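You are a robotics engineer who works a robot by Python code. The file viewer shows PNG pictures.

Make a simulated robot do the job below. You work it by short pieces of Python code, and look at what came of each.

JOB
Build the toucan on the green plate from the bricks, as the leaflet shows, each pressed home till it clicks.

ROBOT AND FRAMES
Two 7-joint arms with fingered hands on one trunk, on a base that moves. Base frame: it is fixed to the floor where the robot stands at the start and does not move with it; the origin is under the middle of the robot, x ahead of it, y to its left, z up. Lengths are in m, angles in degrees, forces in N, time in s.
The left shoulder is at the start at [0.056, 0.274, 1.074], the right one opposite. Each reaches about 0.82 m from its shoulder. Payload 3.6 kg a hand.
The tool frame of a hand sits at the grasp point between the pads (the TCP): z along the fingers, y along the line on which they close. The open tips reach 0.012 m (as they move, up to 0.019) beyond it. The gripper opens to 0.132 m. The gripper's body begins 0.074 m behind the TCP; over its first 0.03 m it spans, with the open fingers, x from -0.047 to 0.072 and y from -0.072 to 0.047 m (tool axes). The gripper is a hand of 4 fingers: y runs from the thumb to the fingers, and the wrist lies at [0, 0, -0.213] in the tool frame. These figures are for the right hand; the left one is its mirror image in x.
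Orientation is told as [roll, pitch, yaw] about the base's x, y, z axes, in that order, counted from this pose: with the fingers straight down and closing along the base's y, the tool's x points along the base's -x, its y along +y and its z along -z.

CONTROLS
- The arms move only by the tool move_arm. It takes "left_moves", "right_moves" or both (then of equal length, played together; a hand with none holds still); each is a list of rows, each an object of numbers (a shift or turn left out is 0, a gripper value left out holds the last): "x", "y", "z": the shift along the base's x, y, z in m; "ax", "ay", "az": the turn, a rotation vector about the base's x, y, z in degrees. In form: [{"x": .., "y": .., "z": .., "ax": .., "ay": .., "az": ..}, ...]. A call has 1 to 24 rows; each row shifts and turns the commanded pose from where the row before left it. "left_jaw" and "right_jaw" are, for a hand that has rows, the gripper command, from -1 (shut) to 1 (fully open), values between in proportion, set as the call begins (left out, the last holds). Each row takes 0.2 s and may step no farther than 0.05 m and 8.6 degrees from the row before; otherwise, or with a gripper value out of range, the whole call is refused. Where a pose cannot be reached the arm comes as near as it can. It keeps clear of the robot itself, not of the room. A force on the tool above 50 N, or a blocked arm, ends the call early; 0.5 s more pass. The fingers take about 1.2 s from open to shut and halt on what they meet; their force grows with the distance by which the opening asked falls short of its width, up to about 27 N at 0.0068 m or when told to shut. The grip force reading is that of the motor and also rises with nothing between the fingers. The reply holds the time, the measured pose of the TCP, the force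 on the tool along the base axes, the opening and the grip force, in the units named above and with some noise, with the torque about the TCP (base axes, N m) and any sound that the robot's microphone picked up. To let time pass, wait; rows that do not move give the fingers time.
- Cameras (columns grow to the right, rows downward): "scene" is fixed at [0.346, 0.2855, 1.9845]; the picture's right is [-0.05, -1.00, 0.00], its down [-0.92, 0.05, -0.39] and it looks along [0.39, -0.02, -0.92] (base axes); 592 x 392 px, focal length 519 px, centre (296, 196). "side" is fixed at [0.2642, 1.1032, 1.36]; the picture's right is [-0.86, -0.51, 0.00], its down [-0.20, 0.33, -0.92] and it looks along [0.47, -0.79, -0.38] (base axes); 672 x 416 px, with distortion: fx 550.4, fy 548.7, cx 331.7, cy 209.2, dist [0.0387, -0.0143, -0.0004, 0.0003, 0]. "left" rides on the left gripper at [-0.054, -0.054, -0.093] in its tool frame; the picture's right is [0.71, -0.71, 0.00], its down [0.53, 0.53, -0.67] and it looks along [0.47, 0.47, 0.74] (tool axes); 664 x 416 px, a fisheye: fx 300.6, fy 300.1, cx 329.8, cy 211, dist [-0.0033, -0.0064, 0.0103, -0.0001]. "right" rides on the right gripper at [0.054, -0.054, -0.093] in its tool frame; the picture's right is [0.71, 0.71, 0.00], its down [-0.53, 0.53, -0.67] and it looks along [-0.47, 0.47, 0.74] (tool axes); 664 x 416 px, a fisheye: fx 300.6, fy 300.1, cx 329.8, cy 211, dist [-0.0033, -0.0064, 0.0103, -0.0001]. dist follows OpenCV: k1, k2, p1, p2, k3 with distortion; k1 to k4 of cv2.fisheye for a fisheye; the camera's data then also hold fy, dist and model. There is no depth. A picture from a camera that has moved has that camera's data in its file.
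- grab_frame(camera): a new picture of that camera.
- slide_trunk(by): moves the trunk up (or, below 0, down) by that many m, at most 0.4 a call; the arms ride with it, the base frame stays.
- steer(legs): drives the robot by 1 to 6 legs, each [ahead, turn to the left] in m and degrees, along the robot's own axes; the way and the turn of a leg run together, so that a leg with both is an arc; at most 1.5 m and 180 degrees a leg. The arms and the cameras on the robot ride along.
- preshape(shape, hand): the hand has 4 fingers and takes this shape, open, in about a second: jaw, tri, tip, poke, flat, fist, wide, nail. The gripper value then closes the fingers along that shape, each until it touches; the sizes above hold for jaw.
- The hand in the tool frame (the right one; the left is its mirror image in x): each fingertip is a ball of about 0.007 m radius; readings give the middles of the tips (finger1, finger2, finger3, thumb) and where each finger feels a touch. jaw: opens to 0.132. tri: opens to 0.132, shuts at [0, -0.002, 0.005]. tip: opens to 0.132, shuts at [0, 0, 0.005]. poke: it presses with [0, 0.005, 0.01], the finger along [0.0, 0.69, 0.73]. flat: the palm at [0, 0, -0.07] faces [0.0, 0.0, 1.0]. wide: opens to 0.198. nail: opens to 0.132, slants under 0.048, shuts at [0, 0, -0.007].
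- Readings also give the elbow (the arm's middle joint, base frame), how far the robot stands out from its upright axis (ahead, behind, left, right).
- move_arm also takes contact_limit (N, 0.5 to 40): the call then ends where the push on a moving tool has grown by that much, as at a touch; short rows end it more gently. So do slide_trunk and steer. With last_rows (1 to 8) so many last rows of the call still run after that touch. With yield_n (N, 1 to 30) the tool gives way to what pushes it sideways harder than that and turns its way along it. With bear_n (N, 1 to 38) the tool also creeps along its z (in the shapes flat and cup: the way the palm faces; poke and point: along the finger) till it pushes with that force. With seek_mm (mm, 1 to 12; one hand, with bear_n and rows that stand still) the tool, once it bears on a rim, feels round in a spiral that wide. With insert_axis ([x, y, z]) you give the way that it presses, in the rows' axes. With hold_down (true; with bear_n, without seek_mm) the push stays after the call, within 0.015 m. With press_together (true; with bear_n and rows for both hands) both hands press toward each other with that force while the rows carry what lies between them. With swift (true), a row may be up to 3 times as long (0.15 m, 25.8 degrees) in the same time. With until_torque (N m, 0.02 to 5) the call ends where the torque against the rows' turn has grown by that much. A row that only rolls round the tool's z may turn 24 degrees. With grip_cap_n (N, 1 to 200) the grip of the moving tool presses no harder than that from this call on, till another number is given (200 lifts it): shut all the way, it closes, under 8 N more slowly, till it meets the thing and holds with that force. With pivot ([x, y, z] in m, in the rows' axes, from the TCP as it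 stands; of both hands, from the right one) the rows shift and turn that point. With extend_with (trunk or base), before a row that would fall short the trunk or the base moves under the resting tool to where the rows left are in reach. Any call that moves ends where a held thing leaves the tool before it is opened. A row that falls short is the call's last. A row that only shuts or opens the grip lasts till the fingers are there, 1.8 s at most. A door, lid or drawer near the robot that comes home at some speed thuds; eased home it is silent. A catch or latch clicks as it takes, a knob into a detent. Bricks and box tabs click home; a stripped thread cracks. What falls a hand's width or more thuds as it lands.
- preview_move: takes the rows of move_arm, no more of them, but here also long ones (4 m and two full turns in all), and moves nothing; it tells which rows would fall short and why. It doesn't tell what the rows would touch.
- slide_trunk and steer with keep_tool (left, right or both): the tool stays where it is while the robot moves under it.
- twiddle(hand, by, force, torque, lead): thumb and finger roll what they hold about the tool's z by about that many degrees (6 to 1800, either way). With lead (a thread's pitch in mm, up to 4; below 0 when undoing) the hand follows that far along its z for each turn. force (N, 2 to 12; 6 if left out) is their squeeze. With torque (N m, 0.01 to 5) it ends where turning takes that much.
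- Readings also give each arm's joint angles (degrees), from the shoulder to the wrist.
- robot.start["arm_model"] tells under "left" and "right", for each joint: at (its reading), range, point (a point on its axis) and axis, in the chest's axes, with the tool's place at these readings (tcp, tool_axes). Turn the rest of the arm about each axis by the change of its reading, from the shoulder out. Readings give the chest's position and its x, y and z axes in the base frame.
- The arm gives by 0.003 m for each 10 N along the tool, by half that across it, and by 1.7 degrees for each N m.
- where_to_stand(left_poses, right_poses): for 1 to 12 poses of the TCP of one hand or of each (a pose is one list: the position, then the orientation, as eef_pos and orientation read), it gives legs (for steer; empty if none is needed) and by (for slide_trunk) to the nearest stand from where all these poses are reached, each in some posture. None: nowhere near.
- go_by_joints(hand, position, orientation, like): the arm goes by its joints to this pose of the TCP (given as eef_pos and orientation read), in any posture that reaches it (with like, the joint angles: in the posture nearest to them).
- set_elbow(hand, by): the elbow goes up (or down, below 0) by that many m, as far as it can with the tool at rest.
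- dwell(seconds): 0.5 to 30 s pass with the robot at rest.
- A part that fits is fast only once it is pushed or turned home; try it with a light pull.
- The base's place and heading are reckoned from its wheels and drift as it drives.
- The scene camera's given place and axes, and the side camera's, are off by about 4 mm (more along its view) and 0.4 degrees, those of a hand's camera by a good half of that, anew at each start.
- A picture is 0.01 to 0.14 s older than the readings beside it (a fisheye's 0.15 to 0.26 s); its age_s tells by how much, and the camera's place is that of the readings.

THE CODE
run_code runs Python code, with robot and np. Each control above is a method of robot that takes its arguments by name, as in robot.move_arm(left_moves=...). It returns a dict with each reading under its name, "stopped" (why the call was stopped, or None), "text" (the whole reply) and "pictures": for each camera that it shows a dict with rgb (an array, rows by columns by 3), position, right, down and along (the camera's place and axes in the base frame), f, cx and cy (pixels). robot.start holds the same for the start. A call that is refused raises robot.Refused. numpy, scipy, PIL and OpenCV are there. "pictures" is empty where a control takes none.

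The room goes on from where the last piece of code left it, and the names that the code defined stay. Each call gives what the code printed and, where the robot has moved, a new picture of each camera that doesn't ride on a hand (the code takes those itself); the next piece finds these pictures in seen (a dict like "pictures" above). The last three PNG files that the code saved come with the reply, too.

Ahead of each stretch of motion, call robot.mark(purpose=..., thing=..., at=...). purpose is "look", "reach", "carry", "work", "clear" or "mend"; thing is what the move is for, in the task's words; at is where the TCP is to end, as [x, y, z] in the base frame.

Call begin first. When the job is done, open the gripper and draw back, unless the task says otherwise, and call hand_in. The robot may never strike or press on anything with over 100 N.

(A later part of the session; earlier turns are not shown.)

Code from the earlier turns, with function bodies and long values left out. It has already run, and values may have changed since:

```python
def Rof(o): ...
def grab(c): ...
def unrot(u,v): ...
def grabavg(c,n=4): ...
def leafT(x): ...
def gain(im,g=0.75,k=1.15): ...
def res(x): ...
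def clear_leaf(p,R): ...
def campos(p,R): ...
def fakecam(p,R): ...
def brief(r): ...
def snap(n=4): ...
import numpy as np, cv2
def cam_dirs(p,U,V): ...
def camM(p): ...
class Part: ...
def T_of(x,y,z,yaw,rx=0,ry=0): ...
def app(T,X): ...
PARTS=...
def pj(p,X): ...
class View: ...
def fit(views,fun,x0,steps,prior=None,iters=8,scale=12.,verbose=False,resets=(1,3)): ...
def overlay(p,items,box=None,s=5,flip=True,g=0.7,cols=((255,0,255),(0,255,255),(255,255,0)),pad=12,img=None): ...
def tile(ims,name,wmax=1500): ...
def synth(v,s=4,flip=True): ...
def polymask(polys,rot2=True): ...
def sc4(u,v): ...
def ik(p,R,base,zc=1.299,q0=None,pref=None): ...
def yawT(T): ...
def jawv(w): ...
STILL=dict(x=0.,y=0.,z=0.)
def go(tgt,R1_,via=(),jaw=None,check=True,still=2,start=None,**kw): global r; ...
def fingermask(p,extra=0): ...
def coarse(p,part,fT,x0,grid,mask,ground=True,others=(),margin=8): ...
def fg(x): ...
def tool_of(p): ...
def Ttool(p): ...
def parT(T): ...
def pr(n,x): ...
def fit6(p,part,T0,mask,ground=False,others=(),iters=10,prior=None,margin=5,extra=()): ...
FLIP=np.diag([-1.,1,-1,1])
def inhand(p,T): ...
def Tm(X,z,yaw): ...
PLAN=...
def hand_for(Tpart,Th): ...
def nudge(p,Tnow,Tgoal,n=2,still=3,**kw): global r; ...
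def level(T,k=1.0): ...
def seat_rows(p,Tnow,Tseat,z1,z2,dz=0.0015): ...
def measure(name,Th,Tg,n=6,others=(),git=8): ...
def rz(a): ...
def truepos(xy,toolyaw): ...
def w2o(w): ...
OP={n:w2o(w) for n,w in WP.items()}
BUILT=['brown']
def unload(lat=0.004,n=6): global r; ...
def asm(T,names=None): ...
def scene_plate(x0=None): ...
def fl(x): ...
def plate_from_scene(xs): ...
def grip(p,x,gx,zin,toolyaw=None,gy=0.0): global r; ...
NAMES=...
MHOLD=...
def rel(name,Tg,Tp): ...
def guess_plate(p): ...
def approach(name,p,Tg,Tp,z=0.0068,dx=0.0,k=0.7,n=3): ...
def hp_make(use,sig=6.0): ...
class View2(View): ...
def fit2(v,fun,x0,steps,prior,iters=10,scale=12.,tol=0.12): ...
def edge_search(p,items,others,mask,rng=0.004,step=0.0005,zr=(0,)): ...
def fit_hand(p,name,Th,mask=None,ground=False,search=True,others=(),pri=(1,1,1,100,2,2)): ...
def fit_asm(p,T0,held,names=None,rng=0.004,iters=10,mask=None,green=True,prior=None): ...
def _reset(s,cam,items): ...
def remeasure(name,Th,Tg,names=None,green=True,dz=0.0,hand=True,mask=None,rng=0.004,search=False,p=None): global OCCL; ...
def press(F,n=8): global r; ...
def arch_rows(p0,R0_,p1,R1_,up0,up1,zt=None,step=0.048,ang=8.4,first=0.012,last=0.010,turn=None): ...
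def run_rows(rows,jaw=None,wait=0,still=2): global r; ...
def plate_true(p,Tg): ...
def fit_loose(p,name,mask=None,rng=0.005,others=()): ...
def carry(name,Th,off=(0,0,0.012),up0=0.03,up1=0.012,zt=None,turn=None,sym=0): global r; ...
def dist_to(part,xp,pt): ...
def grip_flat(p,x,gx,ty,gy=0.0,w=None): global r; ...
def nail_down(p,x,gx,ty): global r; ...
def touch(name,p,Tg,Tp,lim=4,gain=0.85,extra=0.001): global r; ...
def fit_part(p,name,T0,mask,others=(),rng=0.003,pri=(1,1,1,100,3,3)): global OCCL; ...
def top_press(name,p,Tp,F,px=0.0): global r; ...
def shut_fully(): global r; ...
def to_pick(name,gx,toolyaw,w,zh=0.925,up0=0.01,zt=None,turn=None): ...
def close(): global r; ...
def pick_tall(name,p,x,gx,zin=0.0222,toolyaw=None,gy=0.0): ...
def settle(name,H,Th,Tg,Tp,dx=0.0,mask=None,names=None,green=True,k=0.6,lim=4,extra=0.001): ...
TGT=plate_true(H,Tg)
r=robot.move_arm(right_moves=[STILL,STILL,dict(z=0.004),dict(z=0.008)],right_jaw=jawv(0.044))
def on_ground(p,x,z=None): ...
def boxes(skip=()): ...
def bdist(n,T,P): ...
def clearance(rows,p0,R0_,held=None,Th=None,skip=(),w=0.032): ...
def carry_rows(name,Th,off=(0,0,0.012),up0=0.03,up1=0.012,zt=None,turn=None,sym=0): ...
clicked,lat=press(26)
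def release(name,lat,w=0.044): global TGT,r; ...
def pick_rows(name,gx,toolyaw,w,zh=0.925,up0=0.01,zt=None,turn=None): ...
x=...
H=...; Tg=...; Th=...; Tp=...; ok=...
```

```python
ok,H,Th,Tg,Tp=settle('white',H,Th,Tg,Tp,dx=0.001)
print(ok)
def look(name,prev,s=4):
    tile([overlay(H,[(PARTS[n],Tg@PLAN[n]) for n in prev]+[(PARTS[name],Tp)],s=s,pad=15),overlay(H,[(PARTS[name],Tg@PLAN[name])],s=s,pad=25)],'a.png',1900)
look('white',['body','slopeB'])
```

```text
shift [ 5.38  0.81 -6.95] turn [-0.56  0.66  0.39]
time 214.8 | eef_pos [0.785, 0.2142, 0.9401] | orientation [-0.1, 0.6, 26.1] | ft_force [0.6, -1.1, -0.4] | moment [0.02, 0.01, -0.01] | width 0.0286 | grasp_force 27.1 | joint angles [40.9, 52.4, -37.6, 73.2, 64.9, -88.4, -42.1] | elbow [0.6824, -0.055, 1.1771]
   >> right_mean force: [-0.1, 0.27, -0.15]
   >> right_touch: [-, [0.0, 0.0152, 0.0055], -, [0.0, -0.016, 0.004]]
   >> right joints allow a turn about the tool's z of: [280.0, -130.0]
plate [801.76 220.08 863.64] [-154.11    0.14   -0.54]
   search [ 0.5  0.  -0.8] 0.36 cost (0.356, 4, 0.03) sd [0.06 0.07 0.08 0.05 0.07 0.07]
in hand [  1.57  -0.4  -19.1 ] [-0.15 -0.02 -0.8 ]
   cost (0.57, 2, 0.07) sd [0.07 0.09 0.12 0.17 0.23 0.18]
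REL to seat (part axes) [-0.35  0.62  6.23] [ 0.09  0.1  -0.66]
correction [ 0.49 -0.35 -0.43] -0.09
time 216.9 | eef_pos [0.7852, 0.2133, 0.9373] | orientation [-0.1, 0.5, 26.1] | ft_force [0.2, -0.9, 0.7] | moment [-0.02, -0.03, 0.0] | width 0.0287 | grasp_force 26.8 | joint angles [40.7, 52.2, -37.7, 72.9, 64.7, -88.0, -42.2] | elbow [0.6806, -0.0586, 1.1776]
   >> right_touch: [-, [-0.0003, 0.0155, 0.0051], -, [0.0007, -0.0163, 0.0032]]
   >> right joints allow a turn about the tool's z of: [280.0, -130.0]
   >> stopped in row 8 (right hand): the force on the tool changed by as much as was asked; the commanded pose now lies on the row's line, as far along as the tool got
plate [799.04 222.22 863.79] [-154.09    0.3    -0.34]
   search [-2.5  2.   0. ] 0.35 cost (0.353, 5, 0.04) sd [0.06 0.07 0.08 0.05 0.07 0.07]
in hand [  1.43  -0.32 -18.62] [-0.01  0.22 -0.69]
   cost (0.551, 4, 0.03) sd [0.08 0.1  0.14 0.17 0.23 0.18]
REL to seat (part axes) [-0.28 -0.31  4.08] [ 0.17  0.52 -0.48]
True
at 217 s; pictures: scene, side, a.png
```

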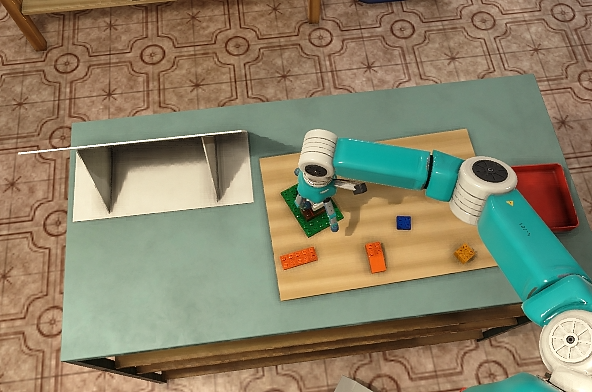

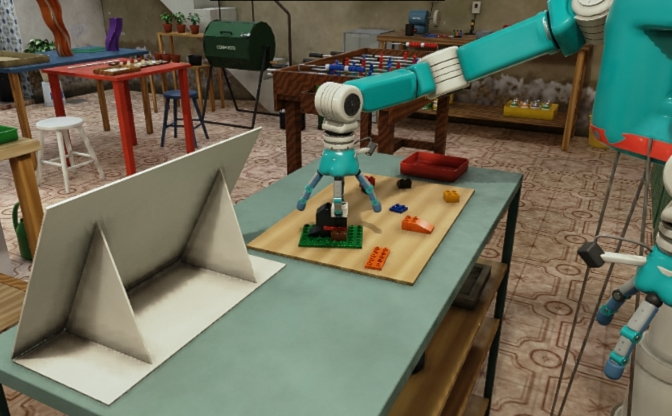

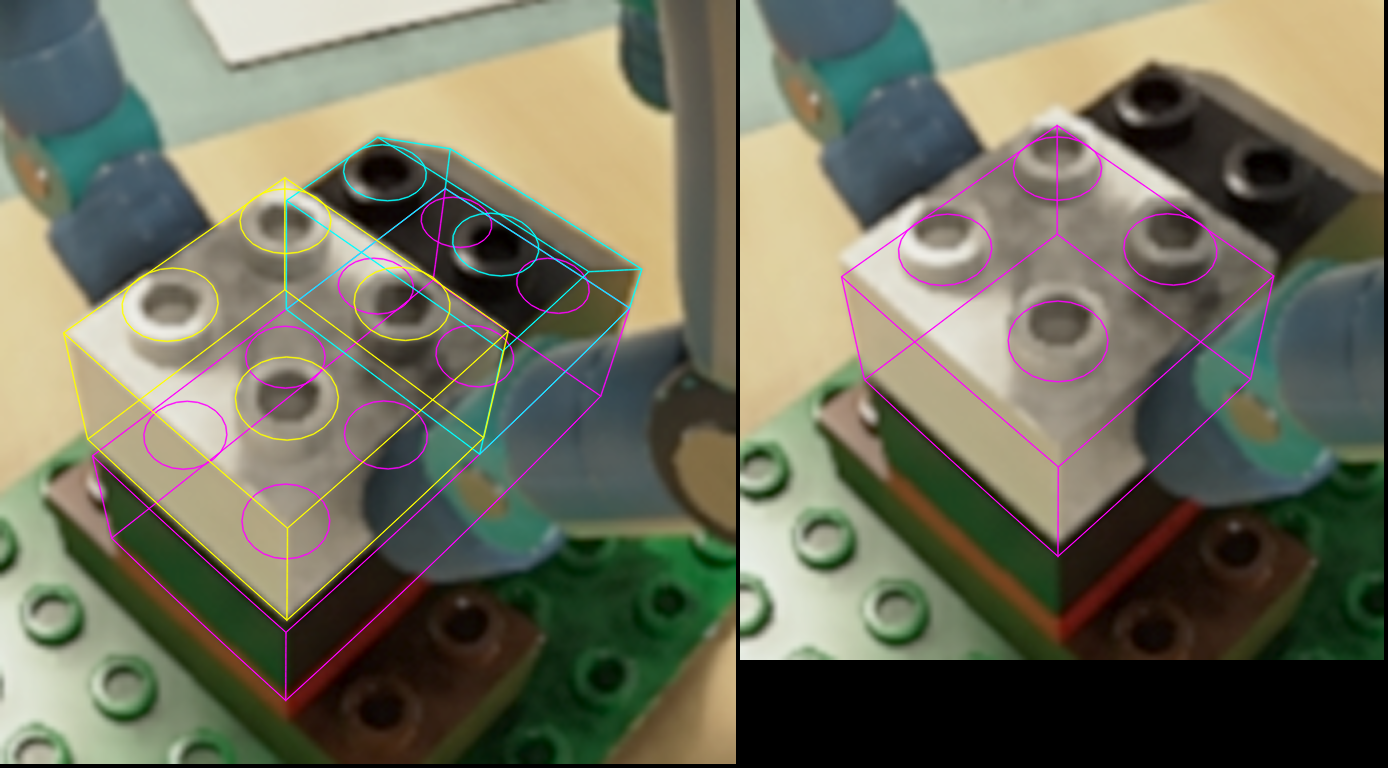

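```python
robot.mark(purpose='work',thing=NAMES['white'],at=[0.7852,0.2133,0.932])
clicked,lat=press(26)
H,Th,Tg,Tp=remeasure('white',Th,Tg,dz=0.002,search=True)
print(clicked); look('white',['body','slopeB'])
```

```text
time 218.7 | eef_pos [0.7835, 0.2134, 0.9311] | orientation [0.2, -0.3, 25.9] | ft_force [4.3, -0.1, 26.8] | moment [-0.07, -0.03, -0.01] | width 0.0315 | grasp_force 26.7 | joint angles [40.0, 51.9, -37.7, 72.8, 63.9, -86.6, -42.2] | elbow [0.6807, -0.0564, 1.175]
   >> right_mean force: [4.45, 0.47, 23.68]
   >> right_touch: [-, [-0.0004, 0.0145, 0.0041], -, [-0.0004, -0.0158, 0.0028]]
   >> right joints allow a turn about the tool's z of: [280.0, -130.0]
   >> heard: click
[[0.0748, -0.0005, 0.0039], [0.0001, 0.0176, 0.0043], [-0.0748, -0.0002, 0.0048], [-0.0001, -0.0182, 0.0028]]
plate [801.42 221.27 864.84] [-154.18    0.22   -0.35]
   search [ 2.5 -1.   0.8] 0.361 cost (0.351, 3, 0.09) sd [0.05 0.06 0.07 0.05 0.07 0.07]
in hand [  2.99  -0.17 -17.21] [-0.45 -0.17 -1.75]
   cost (0.482, 6, 0.03) sd [0.15 0.16 0.16 0.2  0.31 0.23]
REL to seat (part axes) [ 0.87  0.34 -0.44] [-0.35  0.36 -2.5 ]
True
at 219 s; pictures: scene, side, a.png
```

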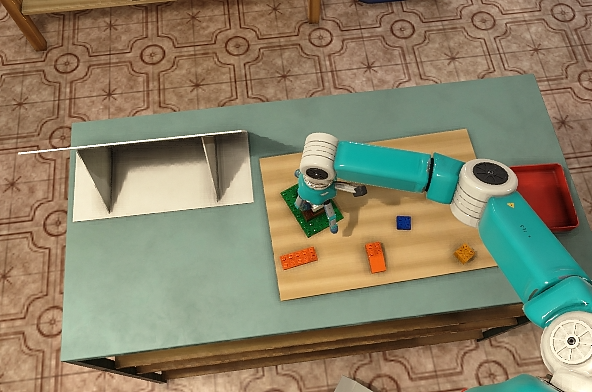

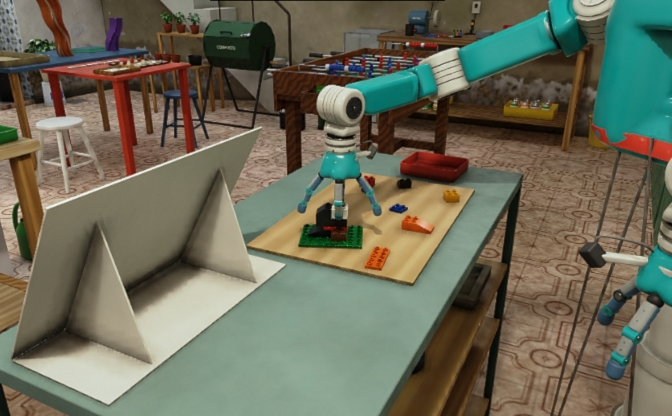

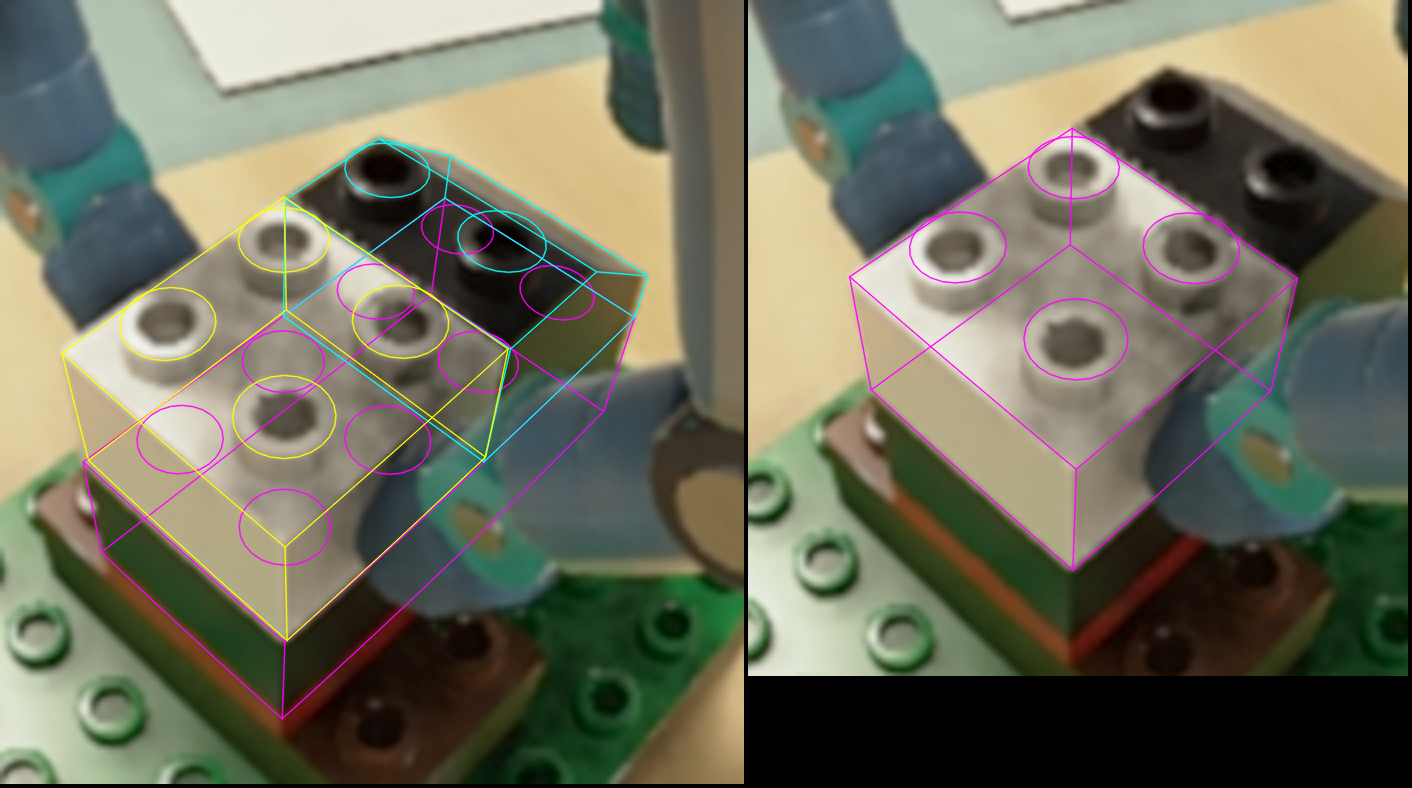

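```python
if release('white',lat):
    c=pick_rows('neck',0,-38.6,0.044,up0=0.02,zt=0.985)
    if c>1:
        ok=to_pick('neck',0,-38.6,0.044,up0=0.02,zt=0.985)
        H=snap(6); x,v=fit_loose(H,'neck'); x=on_ground(H,x); pr('neck',x)
        tile([H['rgb'],synth(v,2),overlay(H,[(PARTS['neck'],T_of(*x))],s=4,pad=25)],'a.png',1900)
```

```text
[   0.7994    0.2203    0.8638 -154.175     0.        0.    ]
time 220.1 | eef_pos [0.7852, 0.2137, 0.9345] | orientation [0.0, 0.5, 26.2] | ft_force [-1.1, -0.1, 1.9] | moment [-0.01, 0.01, 0.02] | width 0.0307 | grasp_force 26.4 | joint angles [40.5, 51.9, -37.7, 72.5, 64.5, -87.7, -42.4] | elbow [0.6795, -0.056, 1.1749]
   >> right_mean force: [-0.42, -0.26, 2.75]
   >> right_touch: [-, [0.0008, 0.0153, 0.0043], -, [-0.0005, -0.0168, 0.004]]
   >> right joints allow a turn about the tool's z of: [280.0, -130.0]
time 222.2 | eef_pos [0.7848, 0.2132, 0.9442] | orientation [0.0, 0.6, 26.2] | ft_force [-0.1, 0.5, 0.3] | moment [0.02, 0.02, 0.0] | width 0.0438 | grasp_force 0.1 | joint angles [40.9, 52.7, -37.2, 73.8, 65.0, -89.0, -41.8] | elbow [0.6817, -0.0563, 1.1785]
   >> right joints allow a turn about the tool's z of: [280.0, -130.0]
near: {('tips', 'slopeB'): (np.float64(12.8), 0), ('tips', 'white'): (np.float64(2.8), 0)} of 10
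12 rows
time 224.7 | eef_pos [0.8588, -0.0564, 0.9274] | orientation [0.0, 0.0, -38.9] | ft_force [0.6, 0.4, 0.1] | moment [0.01, -0.01, -0.02] | width 0.0438 | grasp_force 0.1 | joint angles [0.1, 75.6, -12.4, 80.9, 77.3, -75.8, -1.4] | elbow [0.6597, -0.2503, 1.2195]
   >> right_mean force: [0.33, -0.17, -0.31]
   >> right joints allow a turn about the tool's z of: [260.0, -170.0]
neck [858.92 -56.19 861.14] [-34.87]
(0.178, 8, 0.07) 0.377 vs guess [0.3 0.4] 3.7
neck [857.54 -56.35 863.8 ] [-34.87]
at 225 s; pictures: scene, side, a.png
```

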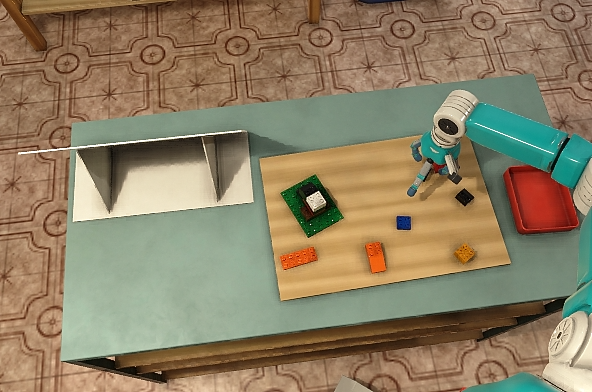

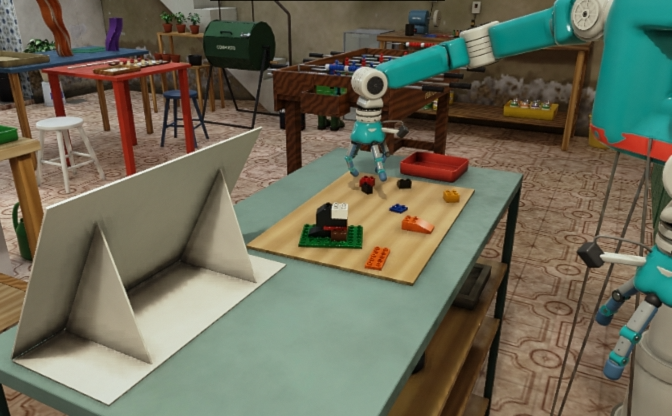

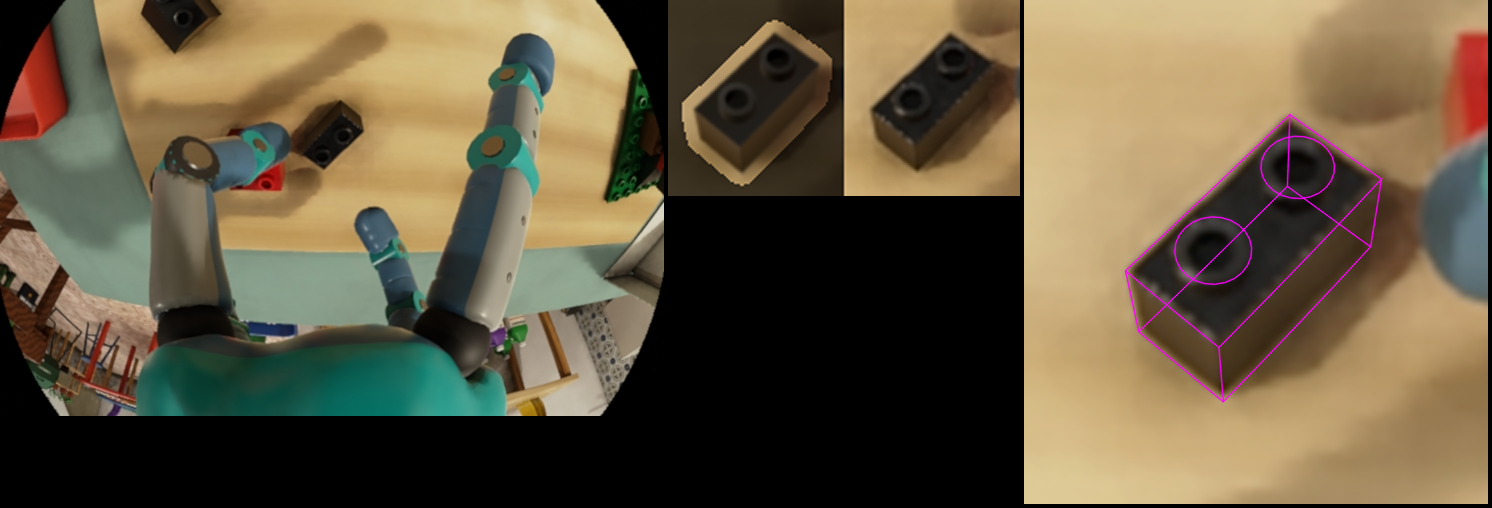

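```python
ok,Th=grip(H,x,0.0,0.0232)
Hg=snap(6); Tp=Ttool(Hg)@FLIP@Th
im=Hg['rgb'].copy(); im2=im.copy(); print(MHOLD.shape,MHOLD.dtype,MHOLD.mean()); im2[MHOLD]=im2[MHOLD]//2
from PIL import Image
def crop(im,x0=230,y0=90,x1=430,y1=290,s=4): return cv2.resize(im[y0:y1,x0:x1],None,fx=s,fy=s,interpolation=cv2.INTER_CUBIC)
tile([crop(im),crop(im2)],'b.png',1900)
tile([overlay(Hg,[(PARTS['neck'],Tp)],s=4,pad=25)],'a.png',1900)
```

```text
time 225.5 | eef_pos [0.854, -0.0553, 0.8867] | orientation [-0.2, 0.0, -34.6] | ft_force [0.8, -0.4, 1.0] | moment [0.03, 0.0, -0.01] | width 0.0438 | grasp_force 0.0 | joint angles [1.8, 71.1, -15.8, 77.2, 74.1, -72.9, -6.7] | elbow [0.654, -0.2422, 1.1935]
   >> right joints allow a turn about the tool's z of: [260.0, -160.0]
time 227.6 | eef_pos [0.854, -0.0557, 0.8871] | orientation [-0.2, 0.0, -34.6] | ft_force [-0.6, 0.0, 0.0] | moment [-0.02, -0.03, 0.0] | width 0.0124 | grasp_force 27.2 | joint angles [1.7, 71.2, -15.8, 77.3, 74.1, -72.9, -6.6] | elbow [0.6532, -0.2394, 1.1943]
   >> right_mean force: [-0.11, -0.05, 0.31]
   >> right_touch: [-, [-0.0005, 0.006, 0.0044], -, [-0.0005, -0.0091, 0.0041]]
   >> right joints allow a turn about the tool's z of: [260.0, -160.0]
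[[0.0878, 0.0003, -0.0015], [0.0005, 0.01, 0.0039], [-0.0874, -0.0002, -0.0021], [0.0003, -0.0135, 0.0045]]
(416, 664) bool 0.3063057518535681
at 228 s; pictures: scene, side, b.png, a.png
```

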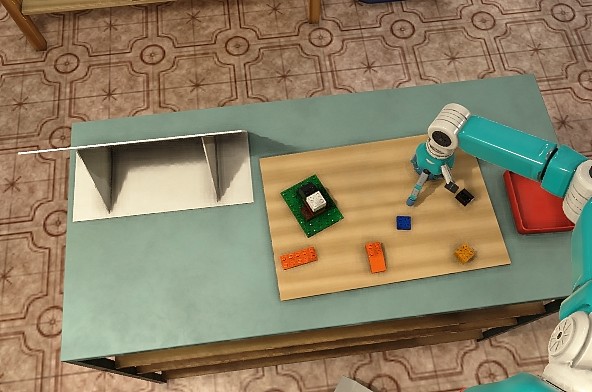

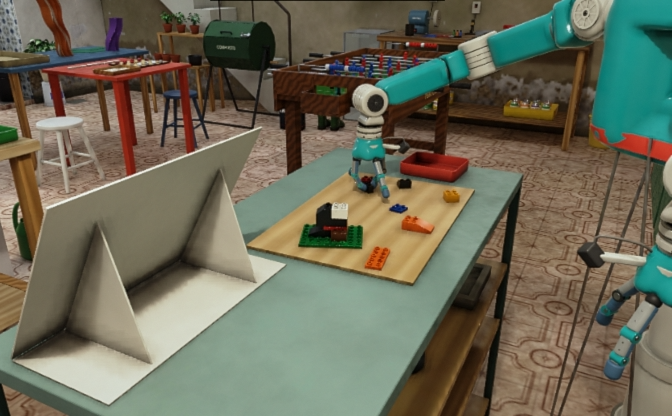

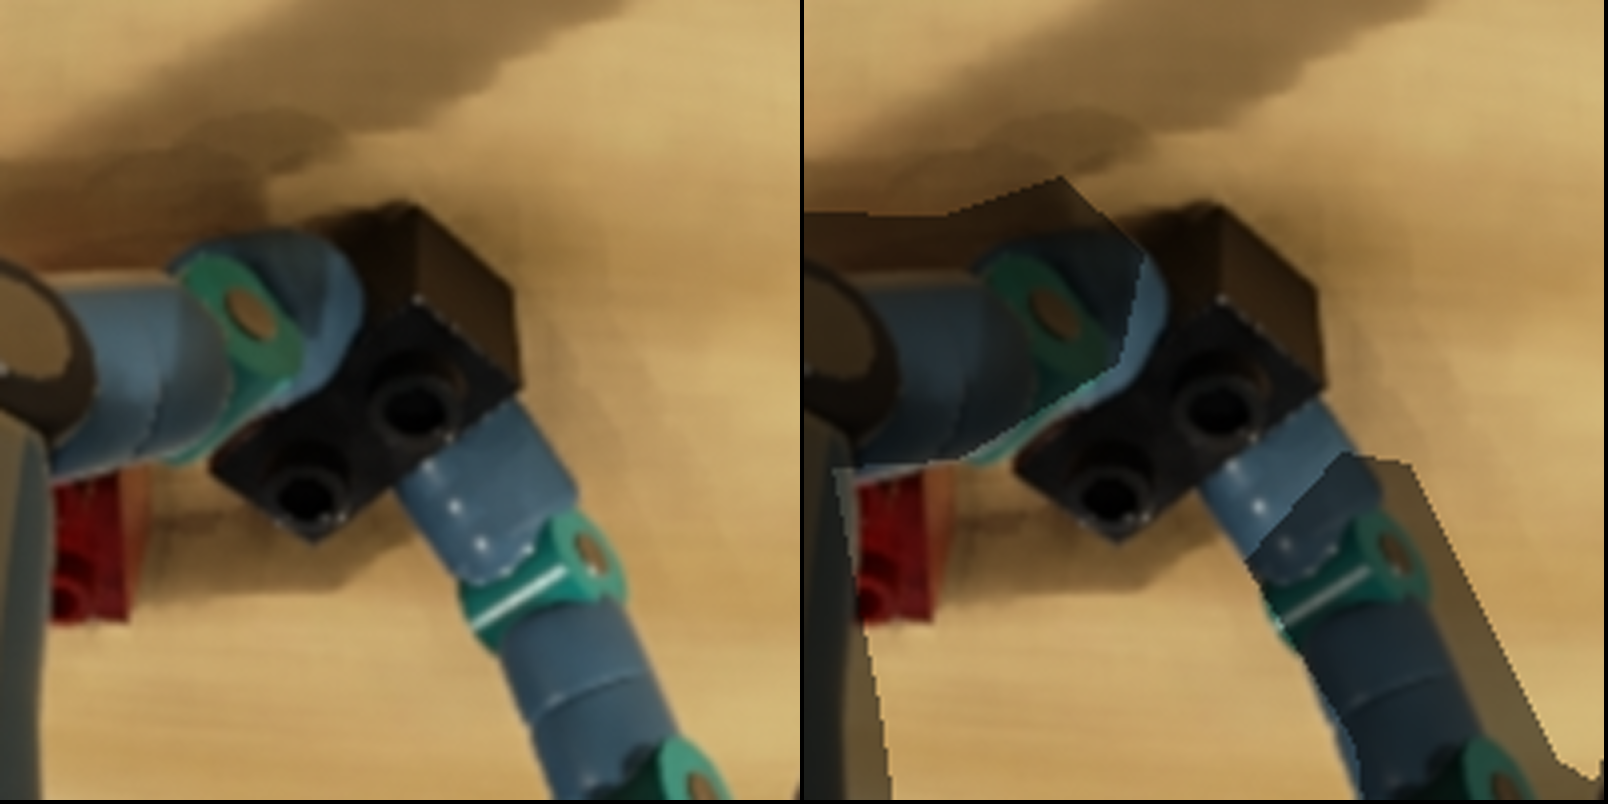

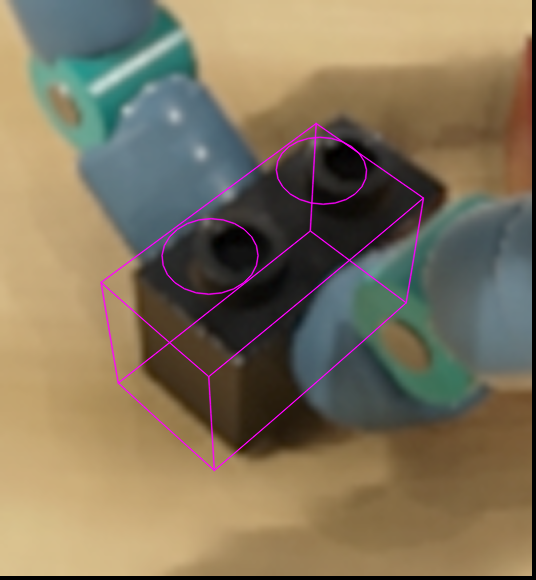

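```python
def polymask(base,polys,x0=230,y0=90,s=4):
    m=base.astype(np.uint8).copy()
    for P in polys: cv2.fillPoly(m,[np.round(np.array(P)/s+[x0,y0]).astype(np.int32)],1)
    return m>0
MNECK=polymask(MHOLD,[[(150,255),(230,215),(320,215),(375,260),(380,330),(335,395),(270,425),(190,478),(40,490),(0,250)],[(380,482),(515,388),(595,490),(645,590),(700,740),(720,800),(530,800),(450,600)]])
Th0=Th.copy()
Th,v=fit_hand(Hg,'neck',T_of(0.003,-0.001,0,0)@Th0,mask=MNECK,ground=True)
Tp=Ttool(Hg)@FLIP@Th
tile([synth(v,3),overlay(Hg,[(PARTS['neck'],Tp)],s=5,pad=25)],'a.png',1900)
print(r['right_fingertips'])
```

```text
in hand [  5.28  -0.63 -23.23] [0.35 0.45 0.06]
   cost (0.115, 9, 0.04) sd [0.25 0.33 0.39 0.52 0.68 0.49]
[[0.0878, 0.0003, -0.0015], [0.0005, 0.01, 0.0039], [-0.0874, -0.0002, -0.0021], [0.0003, -0.0135, 0.0045]]
at 228 s; pictures: a.png
```

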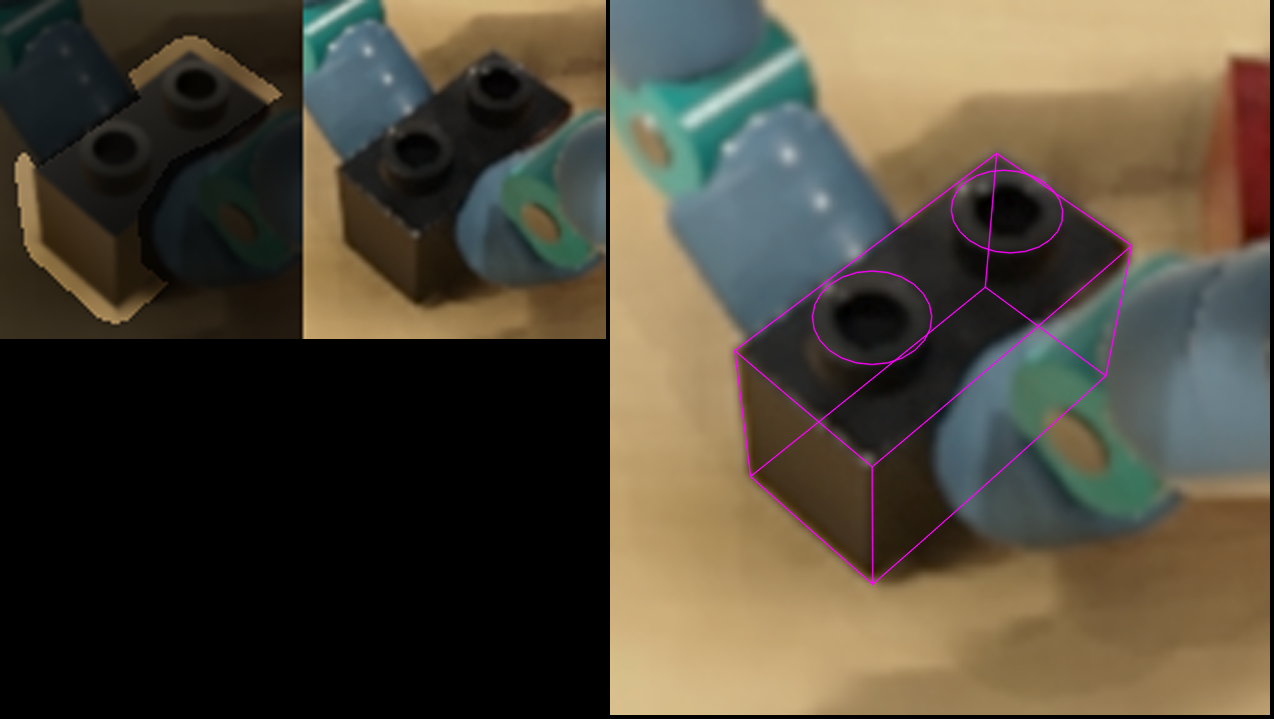

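```python
c=carry_rows('neck',Th,off=(0,0,0.0115),up0=0.04,up1=0.012,zt=1.0)
if c>2:
    ok=carry('neck',Th,off=(0,0,0.0115),up0=0.04,up1=0.012,zt=1.0)
    H=snap(6); H,Th,Tg,Tp=remeasure('neck',Th,guess_plate(H),p=H,mask=MNECK)
    tile([H['rgb'],overlay(H,[(PARTS['green'],Tg),(PARTS['white'],Tg@PLAN['white']),(PARTS['neck'],Tp)],s=3,pad=10)],'a.png',1900)
```

```text
to [0.8059 0.2268 0.9689] -64.52057035613123
near: {('tips', 'spare'): (np.float64(12.1), 0), ('held', 'spare'): (np.float64(6.5), 1), ('tips', 'white'): (np.float64(14.9), 9), ('tips', 'slopeB'): (np.float64(14.9), 9), ('held', 'slopeB'): (np.float64(8.1), 9), ('held', 'white'): (np.float64(8.1), 9)} of 10
to [0.8059 0.2268 0.9689] -64.52057035613123
13 rows
time 230.4 | eef_pos [0.8064, 0.2301, 0.9668] | orientation [0.2, -0.2, -64.7] | ft_force [-0.6, -0.1, 0.4] | moment [-0.04, 0.07, -0.01] | width 0.0124 | grasp_force 27.7 | joint angles [43.6, 48.1, -30.2, 67.0, 59.0, -93.8, 43.6] | elbow [0.6763, -0.0303, 1.1744]
   >> right_mean force: [0.26, 0.5, -0.3]
   >> right_touch: [-, [0.0001, 0.0059, 0.0046], -, [0.0011, -0.009, 0.0046]]
   >> right joints allow a turn about the tool's z of: [180.0, -220.0]
plate [800.34 216.52 864.5 ] [-153.95   -0.18   -0.1 ]
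   search [ 0.  -1.5  1.5] 0.354 cost (0.269, 4, 0.08) sd [0.05 0.05 0.11 0.05 0.07 0.05]
in hand [  5.19  -0.55 -22.94] [0.02 0.27 0.23]
   cost (0.128, 6, 0.08) sd [0.28 0.23 0.33 0.4  0.6  0.46]
REL to seat (part axes) [-4.26  2.93  9.16] [-0.71  0.55 -0.18]
at 230 s; pictures: scene, side, a.png
```

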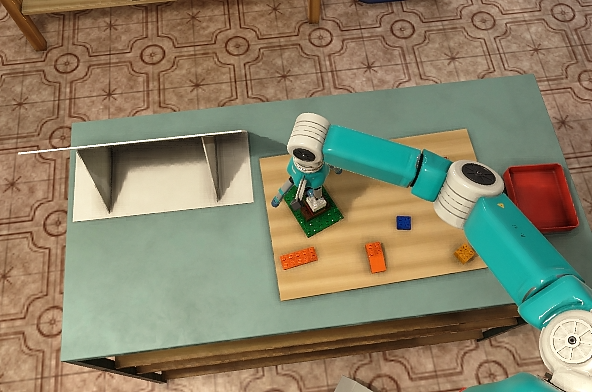

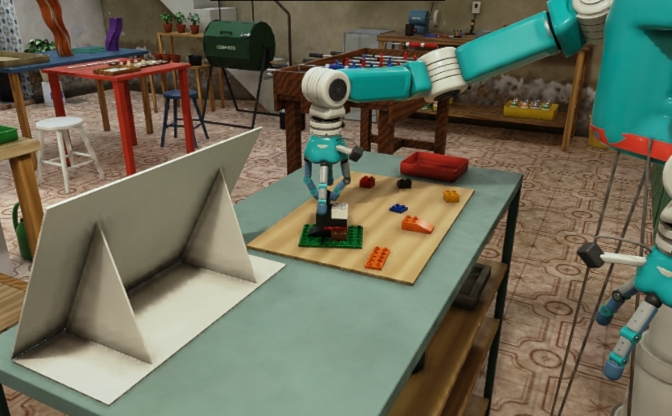

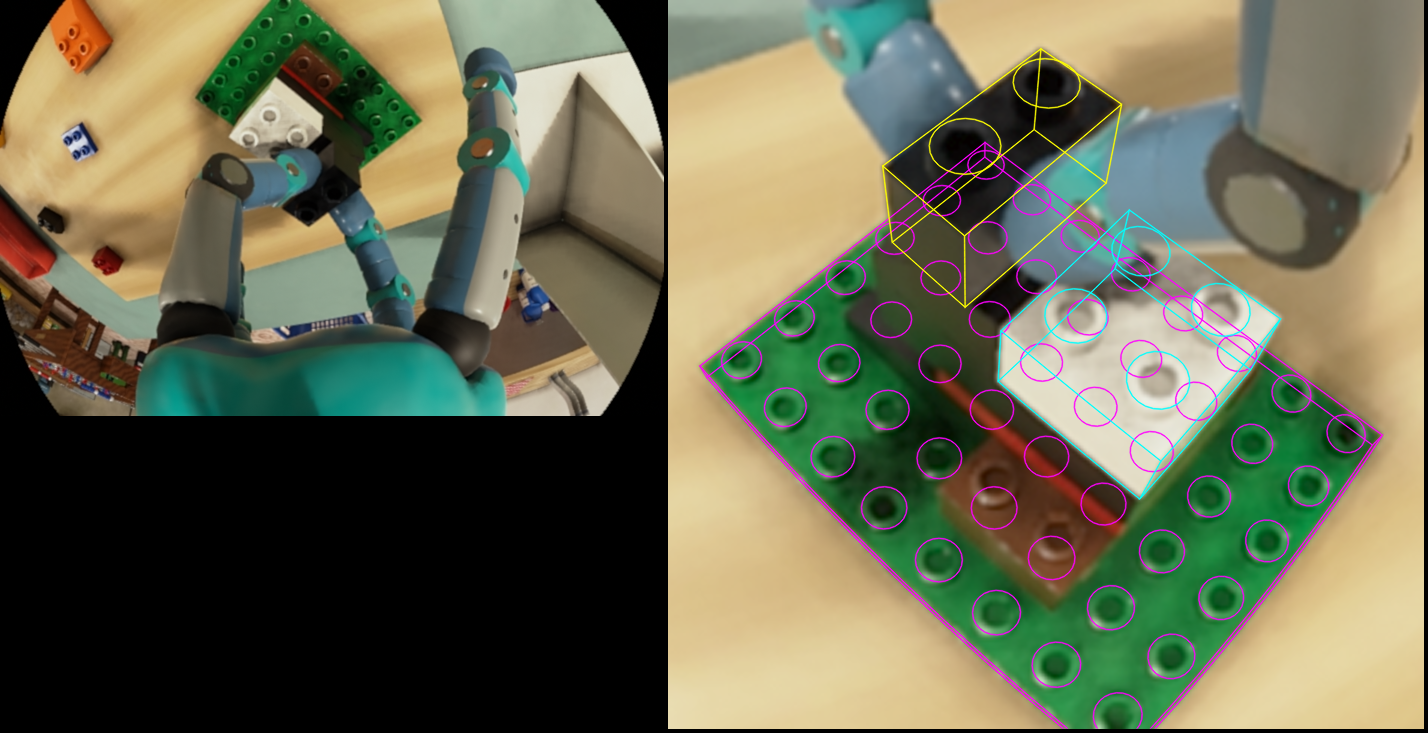

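```python
ok,H,Th,Tg,Tp=settle('neck',H,Th,Tg,Tp,mask=MNECK,lim=3)
print(ok); look('neck',['white','slopeB'])
```

```text
shift [-0.69 -5.11 -1.97] turn [-0.04  0.34  0.71]
time 231.7 | eef_pos [0.8043, 0.2251, 0.9644] | orientation [0.3, -0.2, -64.2] | ft_force [0.0, -0.2, -0.3] | moment [0.0, -0.03, -0.01] | width 0.0124 | grasp_force 27.0 | joint angles [42.6, 48.7, -29.9, 68.4, 59.2, -93.9, 43.4] | elbow [0.6755, -0.0362, 1.1749]
   >> right_mean force: [0.04, 0.16, 0.24]
   >> right_touch: [-, [-0.0004, 0.0057, 0.0047], -, [-0.0004, -0.0089, 0.004]]
   >> right joints allow a turn about the tool's z of: [190.0, -220.0]
plate [798.53 216.93 864.29] [-154.14   -0.32   -0.26]
   search [-2.   0.5  0.8] 0.364 cost (0.257, 4, 0.03) sd [0.05 0.05 0.1  0.05 0.07 0.05]
in hand [  4.87  -0.79 -22.6 ] [0.04 0.1  0.59]
   cost (0.195, 7, 0.07) sd [0.27 0.3  0.33 0.4  0.67 0.47]
REL to seat (part axes) [ 0.29 -0.69  8.07] [-0.07  0.41  0.09]
correction [ 0.4   0.48 -2.  ] 0.07
time 234.0 | eef_pos [0.8045, 0.2242, 0.9601] | orientation [0.3, -0.2, -64.2] | ft_force [-0.7, -0.5, 2.8] | moment [0.03, -0.04, 0.02] | width 0.0125 | grasp_force 26.8 | joint angles [42.3, 48.4, -30.0, 68.0, 58.9, -93.2, 43.1] | elbow [0.6737, -0.0358, 1.1729]
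   >> right_touch: [-, [-0.0003, 0.0056, 0.0042], -, [0.0003, -0.0082, 0.0034]]
   >> right joints allow a turn about the tool's z of: [190.0, -220.0]
   >> stopped in row 8 (right hand): the force on the tool changed by as much as was asked; the commanded pose now lies on the row's line, as far along as the tool got
plate [799.53 217.92 864.05] [-154.05   -0.37   -0.17]
   search [1. 1. 0.] 0.382 cost (0.262, 3, 0.11) sd [0.05 0.04 0.1  0.05 0.06 0.05]
in hand [  4.63  -1.41 -21.92] [ 0.53 -0.82  0.58]
   cost (0.205, 10, 0.17) sd [0.32 0.22 0.34 0.4  0.59 0.55]
REL to seat (part axes) [ 0.09 -1.61  3.98] [ 0.43 -0.55  0.17]
False
at 234 s; pictures: scene, side, a.png
```

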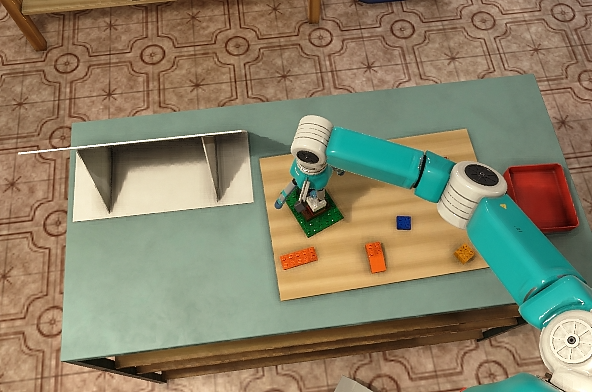

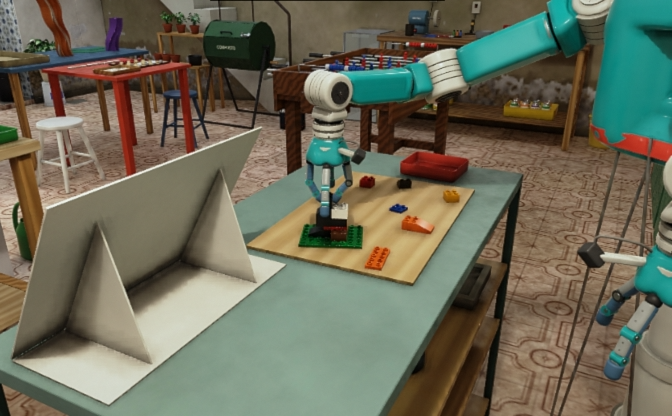

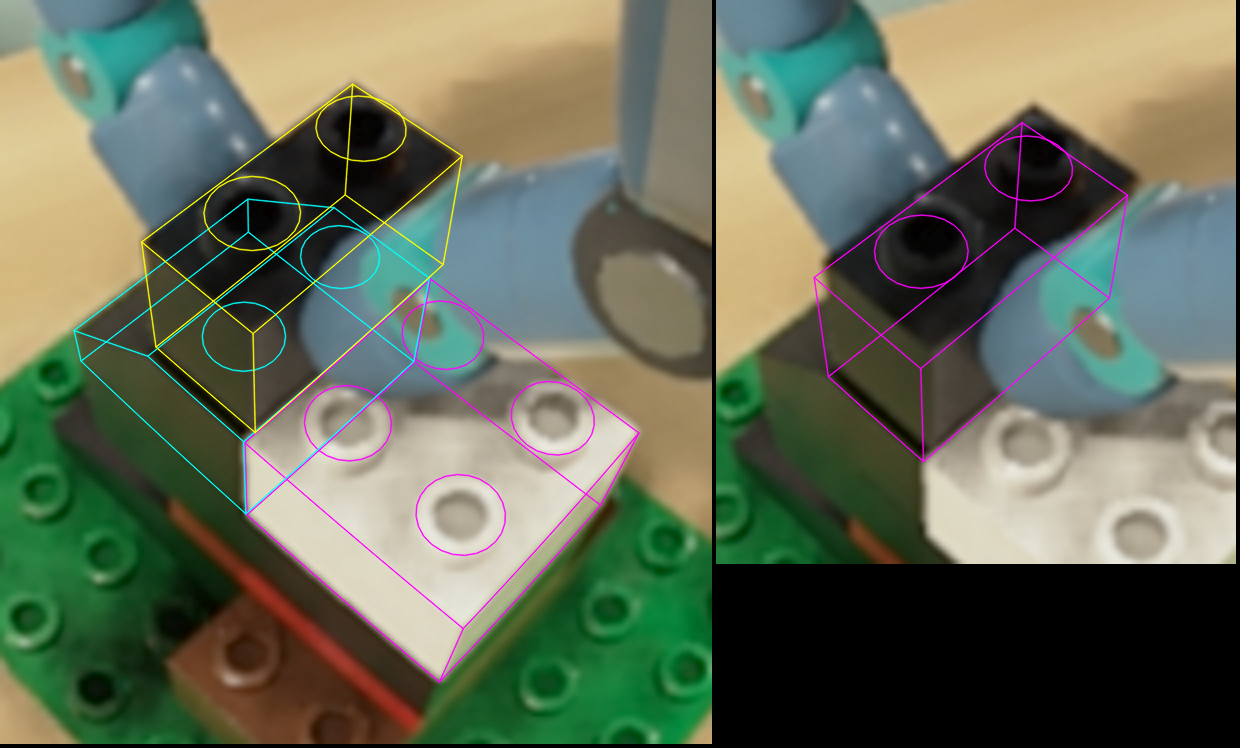

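```python
d=rz(26)@[0.0013,0]
r=robot.move_arm(right_moves=[dict(x=d[0]/2,y=d[1]/2)]*2+[STILL]*2,bear_n=3); brief(r)
H,Th,Tg,Tp=remeasure('neck',Th,Tg,mask=MNECK); look('neck',['white','slopeB'])
```

```text
time 234.9 | eef_pos [0.8057, 0.2244, 0.9588] | orientation [0.3, -0.2, -64.2] | ft_force [-0.9, -0.2, 2.5] | moment [-0.03, 0.0, -0.01] | width 0.0125 | grasp_force 26.6 | joint angles [42.5, 48.3, -30.1, 67.4, 58.9, -93.1, 42.8] | elbow [0.6745, -0.0352, 1.1744]
   >> right_mean force: [-0.95, -0.21, 1.72]
   >> right_touch: [-, [0.0, 0.0056, 0.004], -, [-0.0001, -0.0092, 0.0046]]
   >> right joints allow a turn about the tool's z of: [180.0, -220.0]
plate [799.67 216.7  862.69] [-153.97   -0.37   -0.02]
   search [ 0.  -1.  -0.8] 0.378 cost (0.264, 4, 0.04) sd [0.05 0.05 0.1  0.05 0.06 0.05]
in hand [  5.2   -1.3  -22.72] [ 0.66 -2.11 -0.09]
   cost (0.261, 10, 0.59) sd [0.37 0.3  0.41 0.45 0.62 0.59]
REL to seat (part axes) [0.66 0.06 2.47] [ 0.52 -1.87 -0.54]
at 235 s; pictures: scene, side, a.png
```

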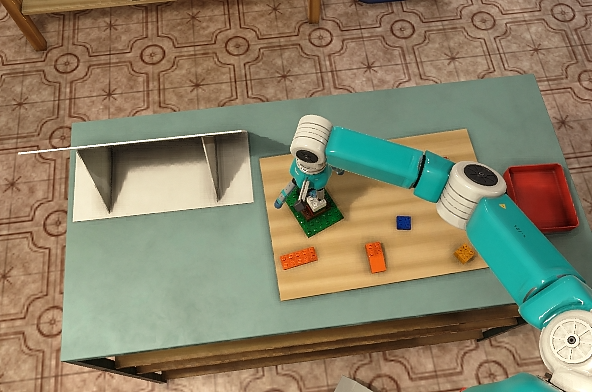

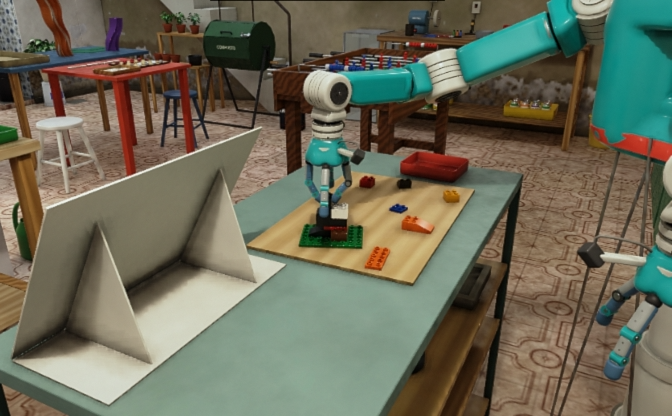

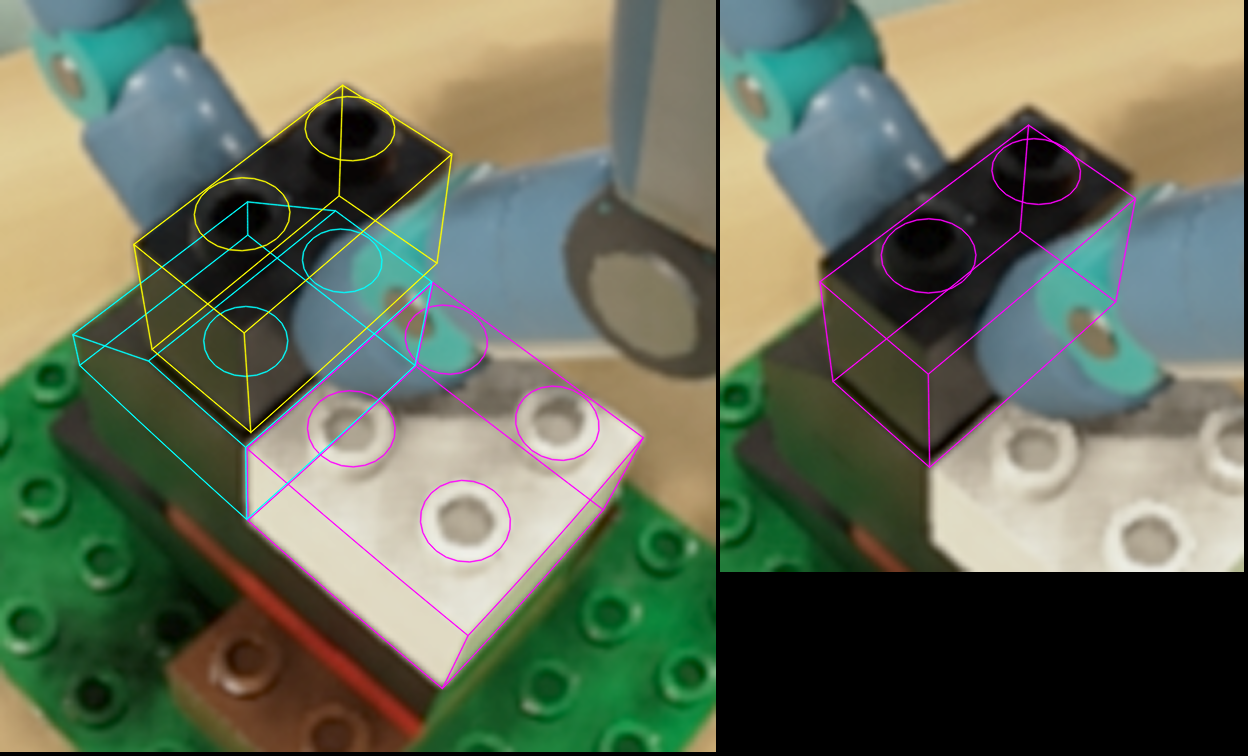

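```python
def press(F,n=8,kx=0.00006,ky=0.0001):
    global r
    lat=np.array([F*kx,F*ky])
    r=robot.move_arm(right_moves=[dict(x=-lat[0]/4,y=-lat[1]/4)]*4+[STILL]*(n-4),bear_n=F); brief(r); print(r['right_fingertips'])
    return 'click' in r['text'],lat
def unload(lat,n=6):
    global r
    r=robot.move_arm(right_moves=[dict(x=lat[0]/4,y=lat[1]/4)]*4+[STILL]*(n-4),bear_n=1.5); brief(r)
robot.mark(purpose='work',thing=NAMES['neck'],at=[0.8057,0.2244,0.954])
clicked,lat=press(18)
H,Th,Tg,Tp=remeasure('neck',Th,Tg,dz=0.001,search=True,mask=MNECK)
print(clicked); look('neck',['white','slopeB'])
```

```text
time 236.7 | eef_pos [0.8054, 0.2247, 0.9529] | orientation [0.3, 0.1, -64.2] | ft_force [0.9, -1.2, 18.3] | moment [0.0, 0.01, 0.01] | width 0.0135 | grasp_force 27.3 | joint angles [42.1, 47.9, -30.1, 66.8, 58.5, -92.1, 42.4] | elbow [0.6738, -0.0339, 1.1725]
   >> right_mean force: [0.7, -0.12, 17.32]
   >> right_touch: [-, [0.0005, 0.0072, 0.0039], -, [-0.0003, -0.0089, 0.0039]]
   >> right joints allow a turn about the tool's z of: [180.0, -220.0]
   >> heard: click
[[0.0784, 0.0006, 0.003], [0.0005, 0.01, 0.0039], [-0.0761, -0.0002, 0.0031], [0.0004, -0.0117, 0.0041]]
plate [799.02 215.77 863.15] [-154.13   -0.27   -0.22]
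   search [-1.  -0.5  1.5] 0.357 cost (0.264, 5, 0.04) sd [0.05 0.05 0.1  0.05 0.06 0.05]
in hand [  5.63  -0.21 -21.4 ] [ 0.01 -1.42 -0.5 ]
   cost (0.127, 8, 0.1) sd [0.35 0.33 0.41 0.52 0.7  0.49]
REL to seat (part axes) [ 1.05  0.78 -1.25] [-0.15 -0.8  -0.66]
True
at 237 s; pictures: scene, side, a.png
```

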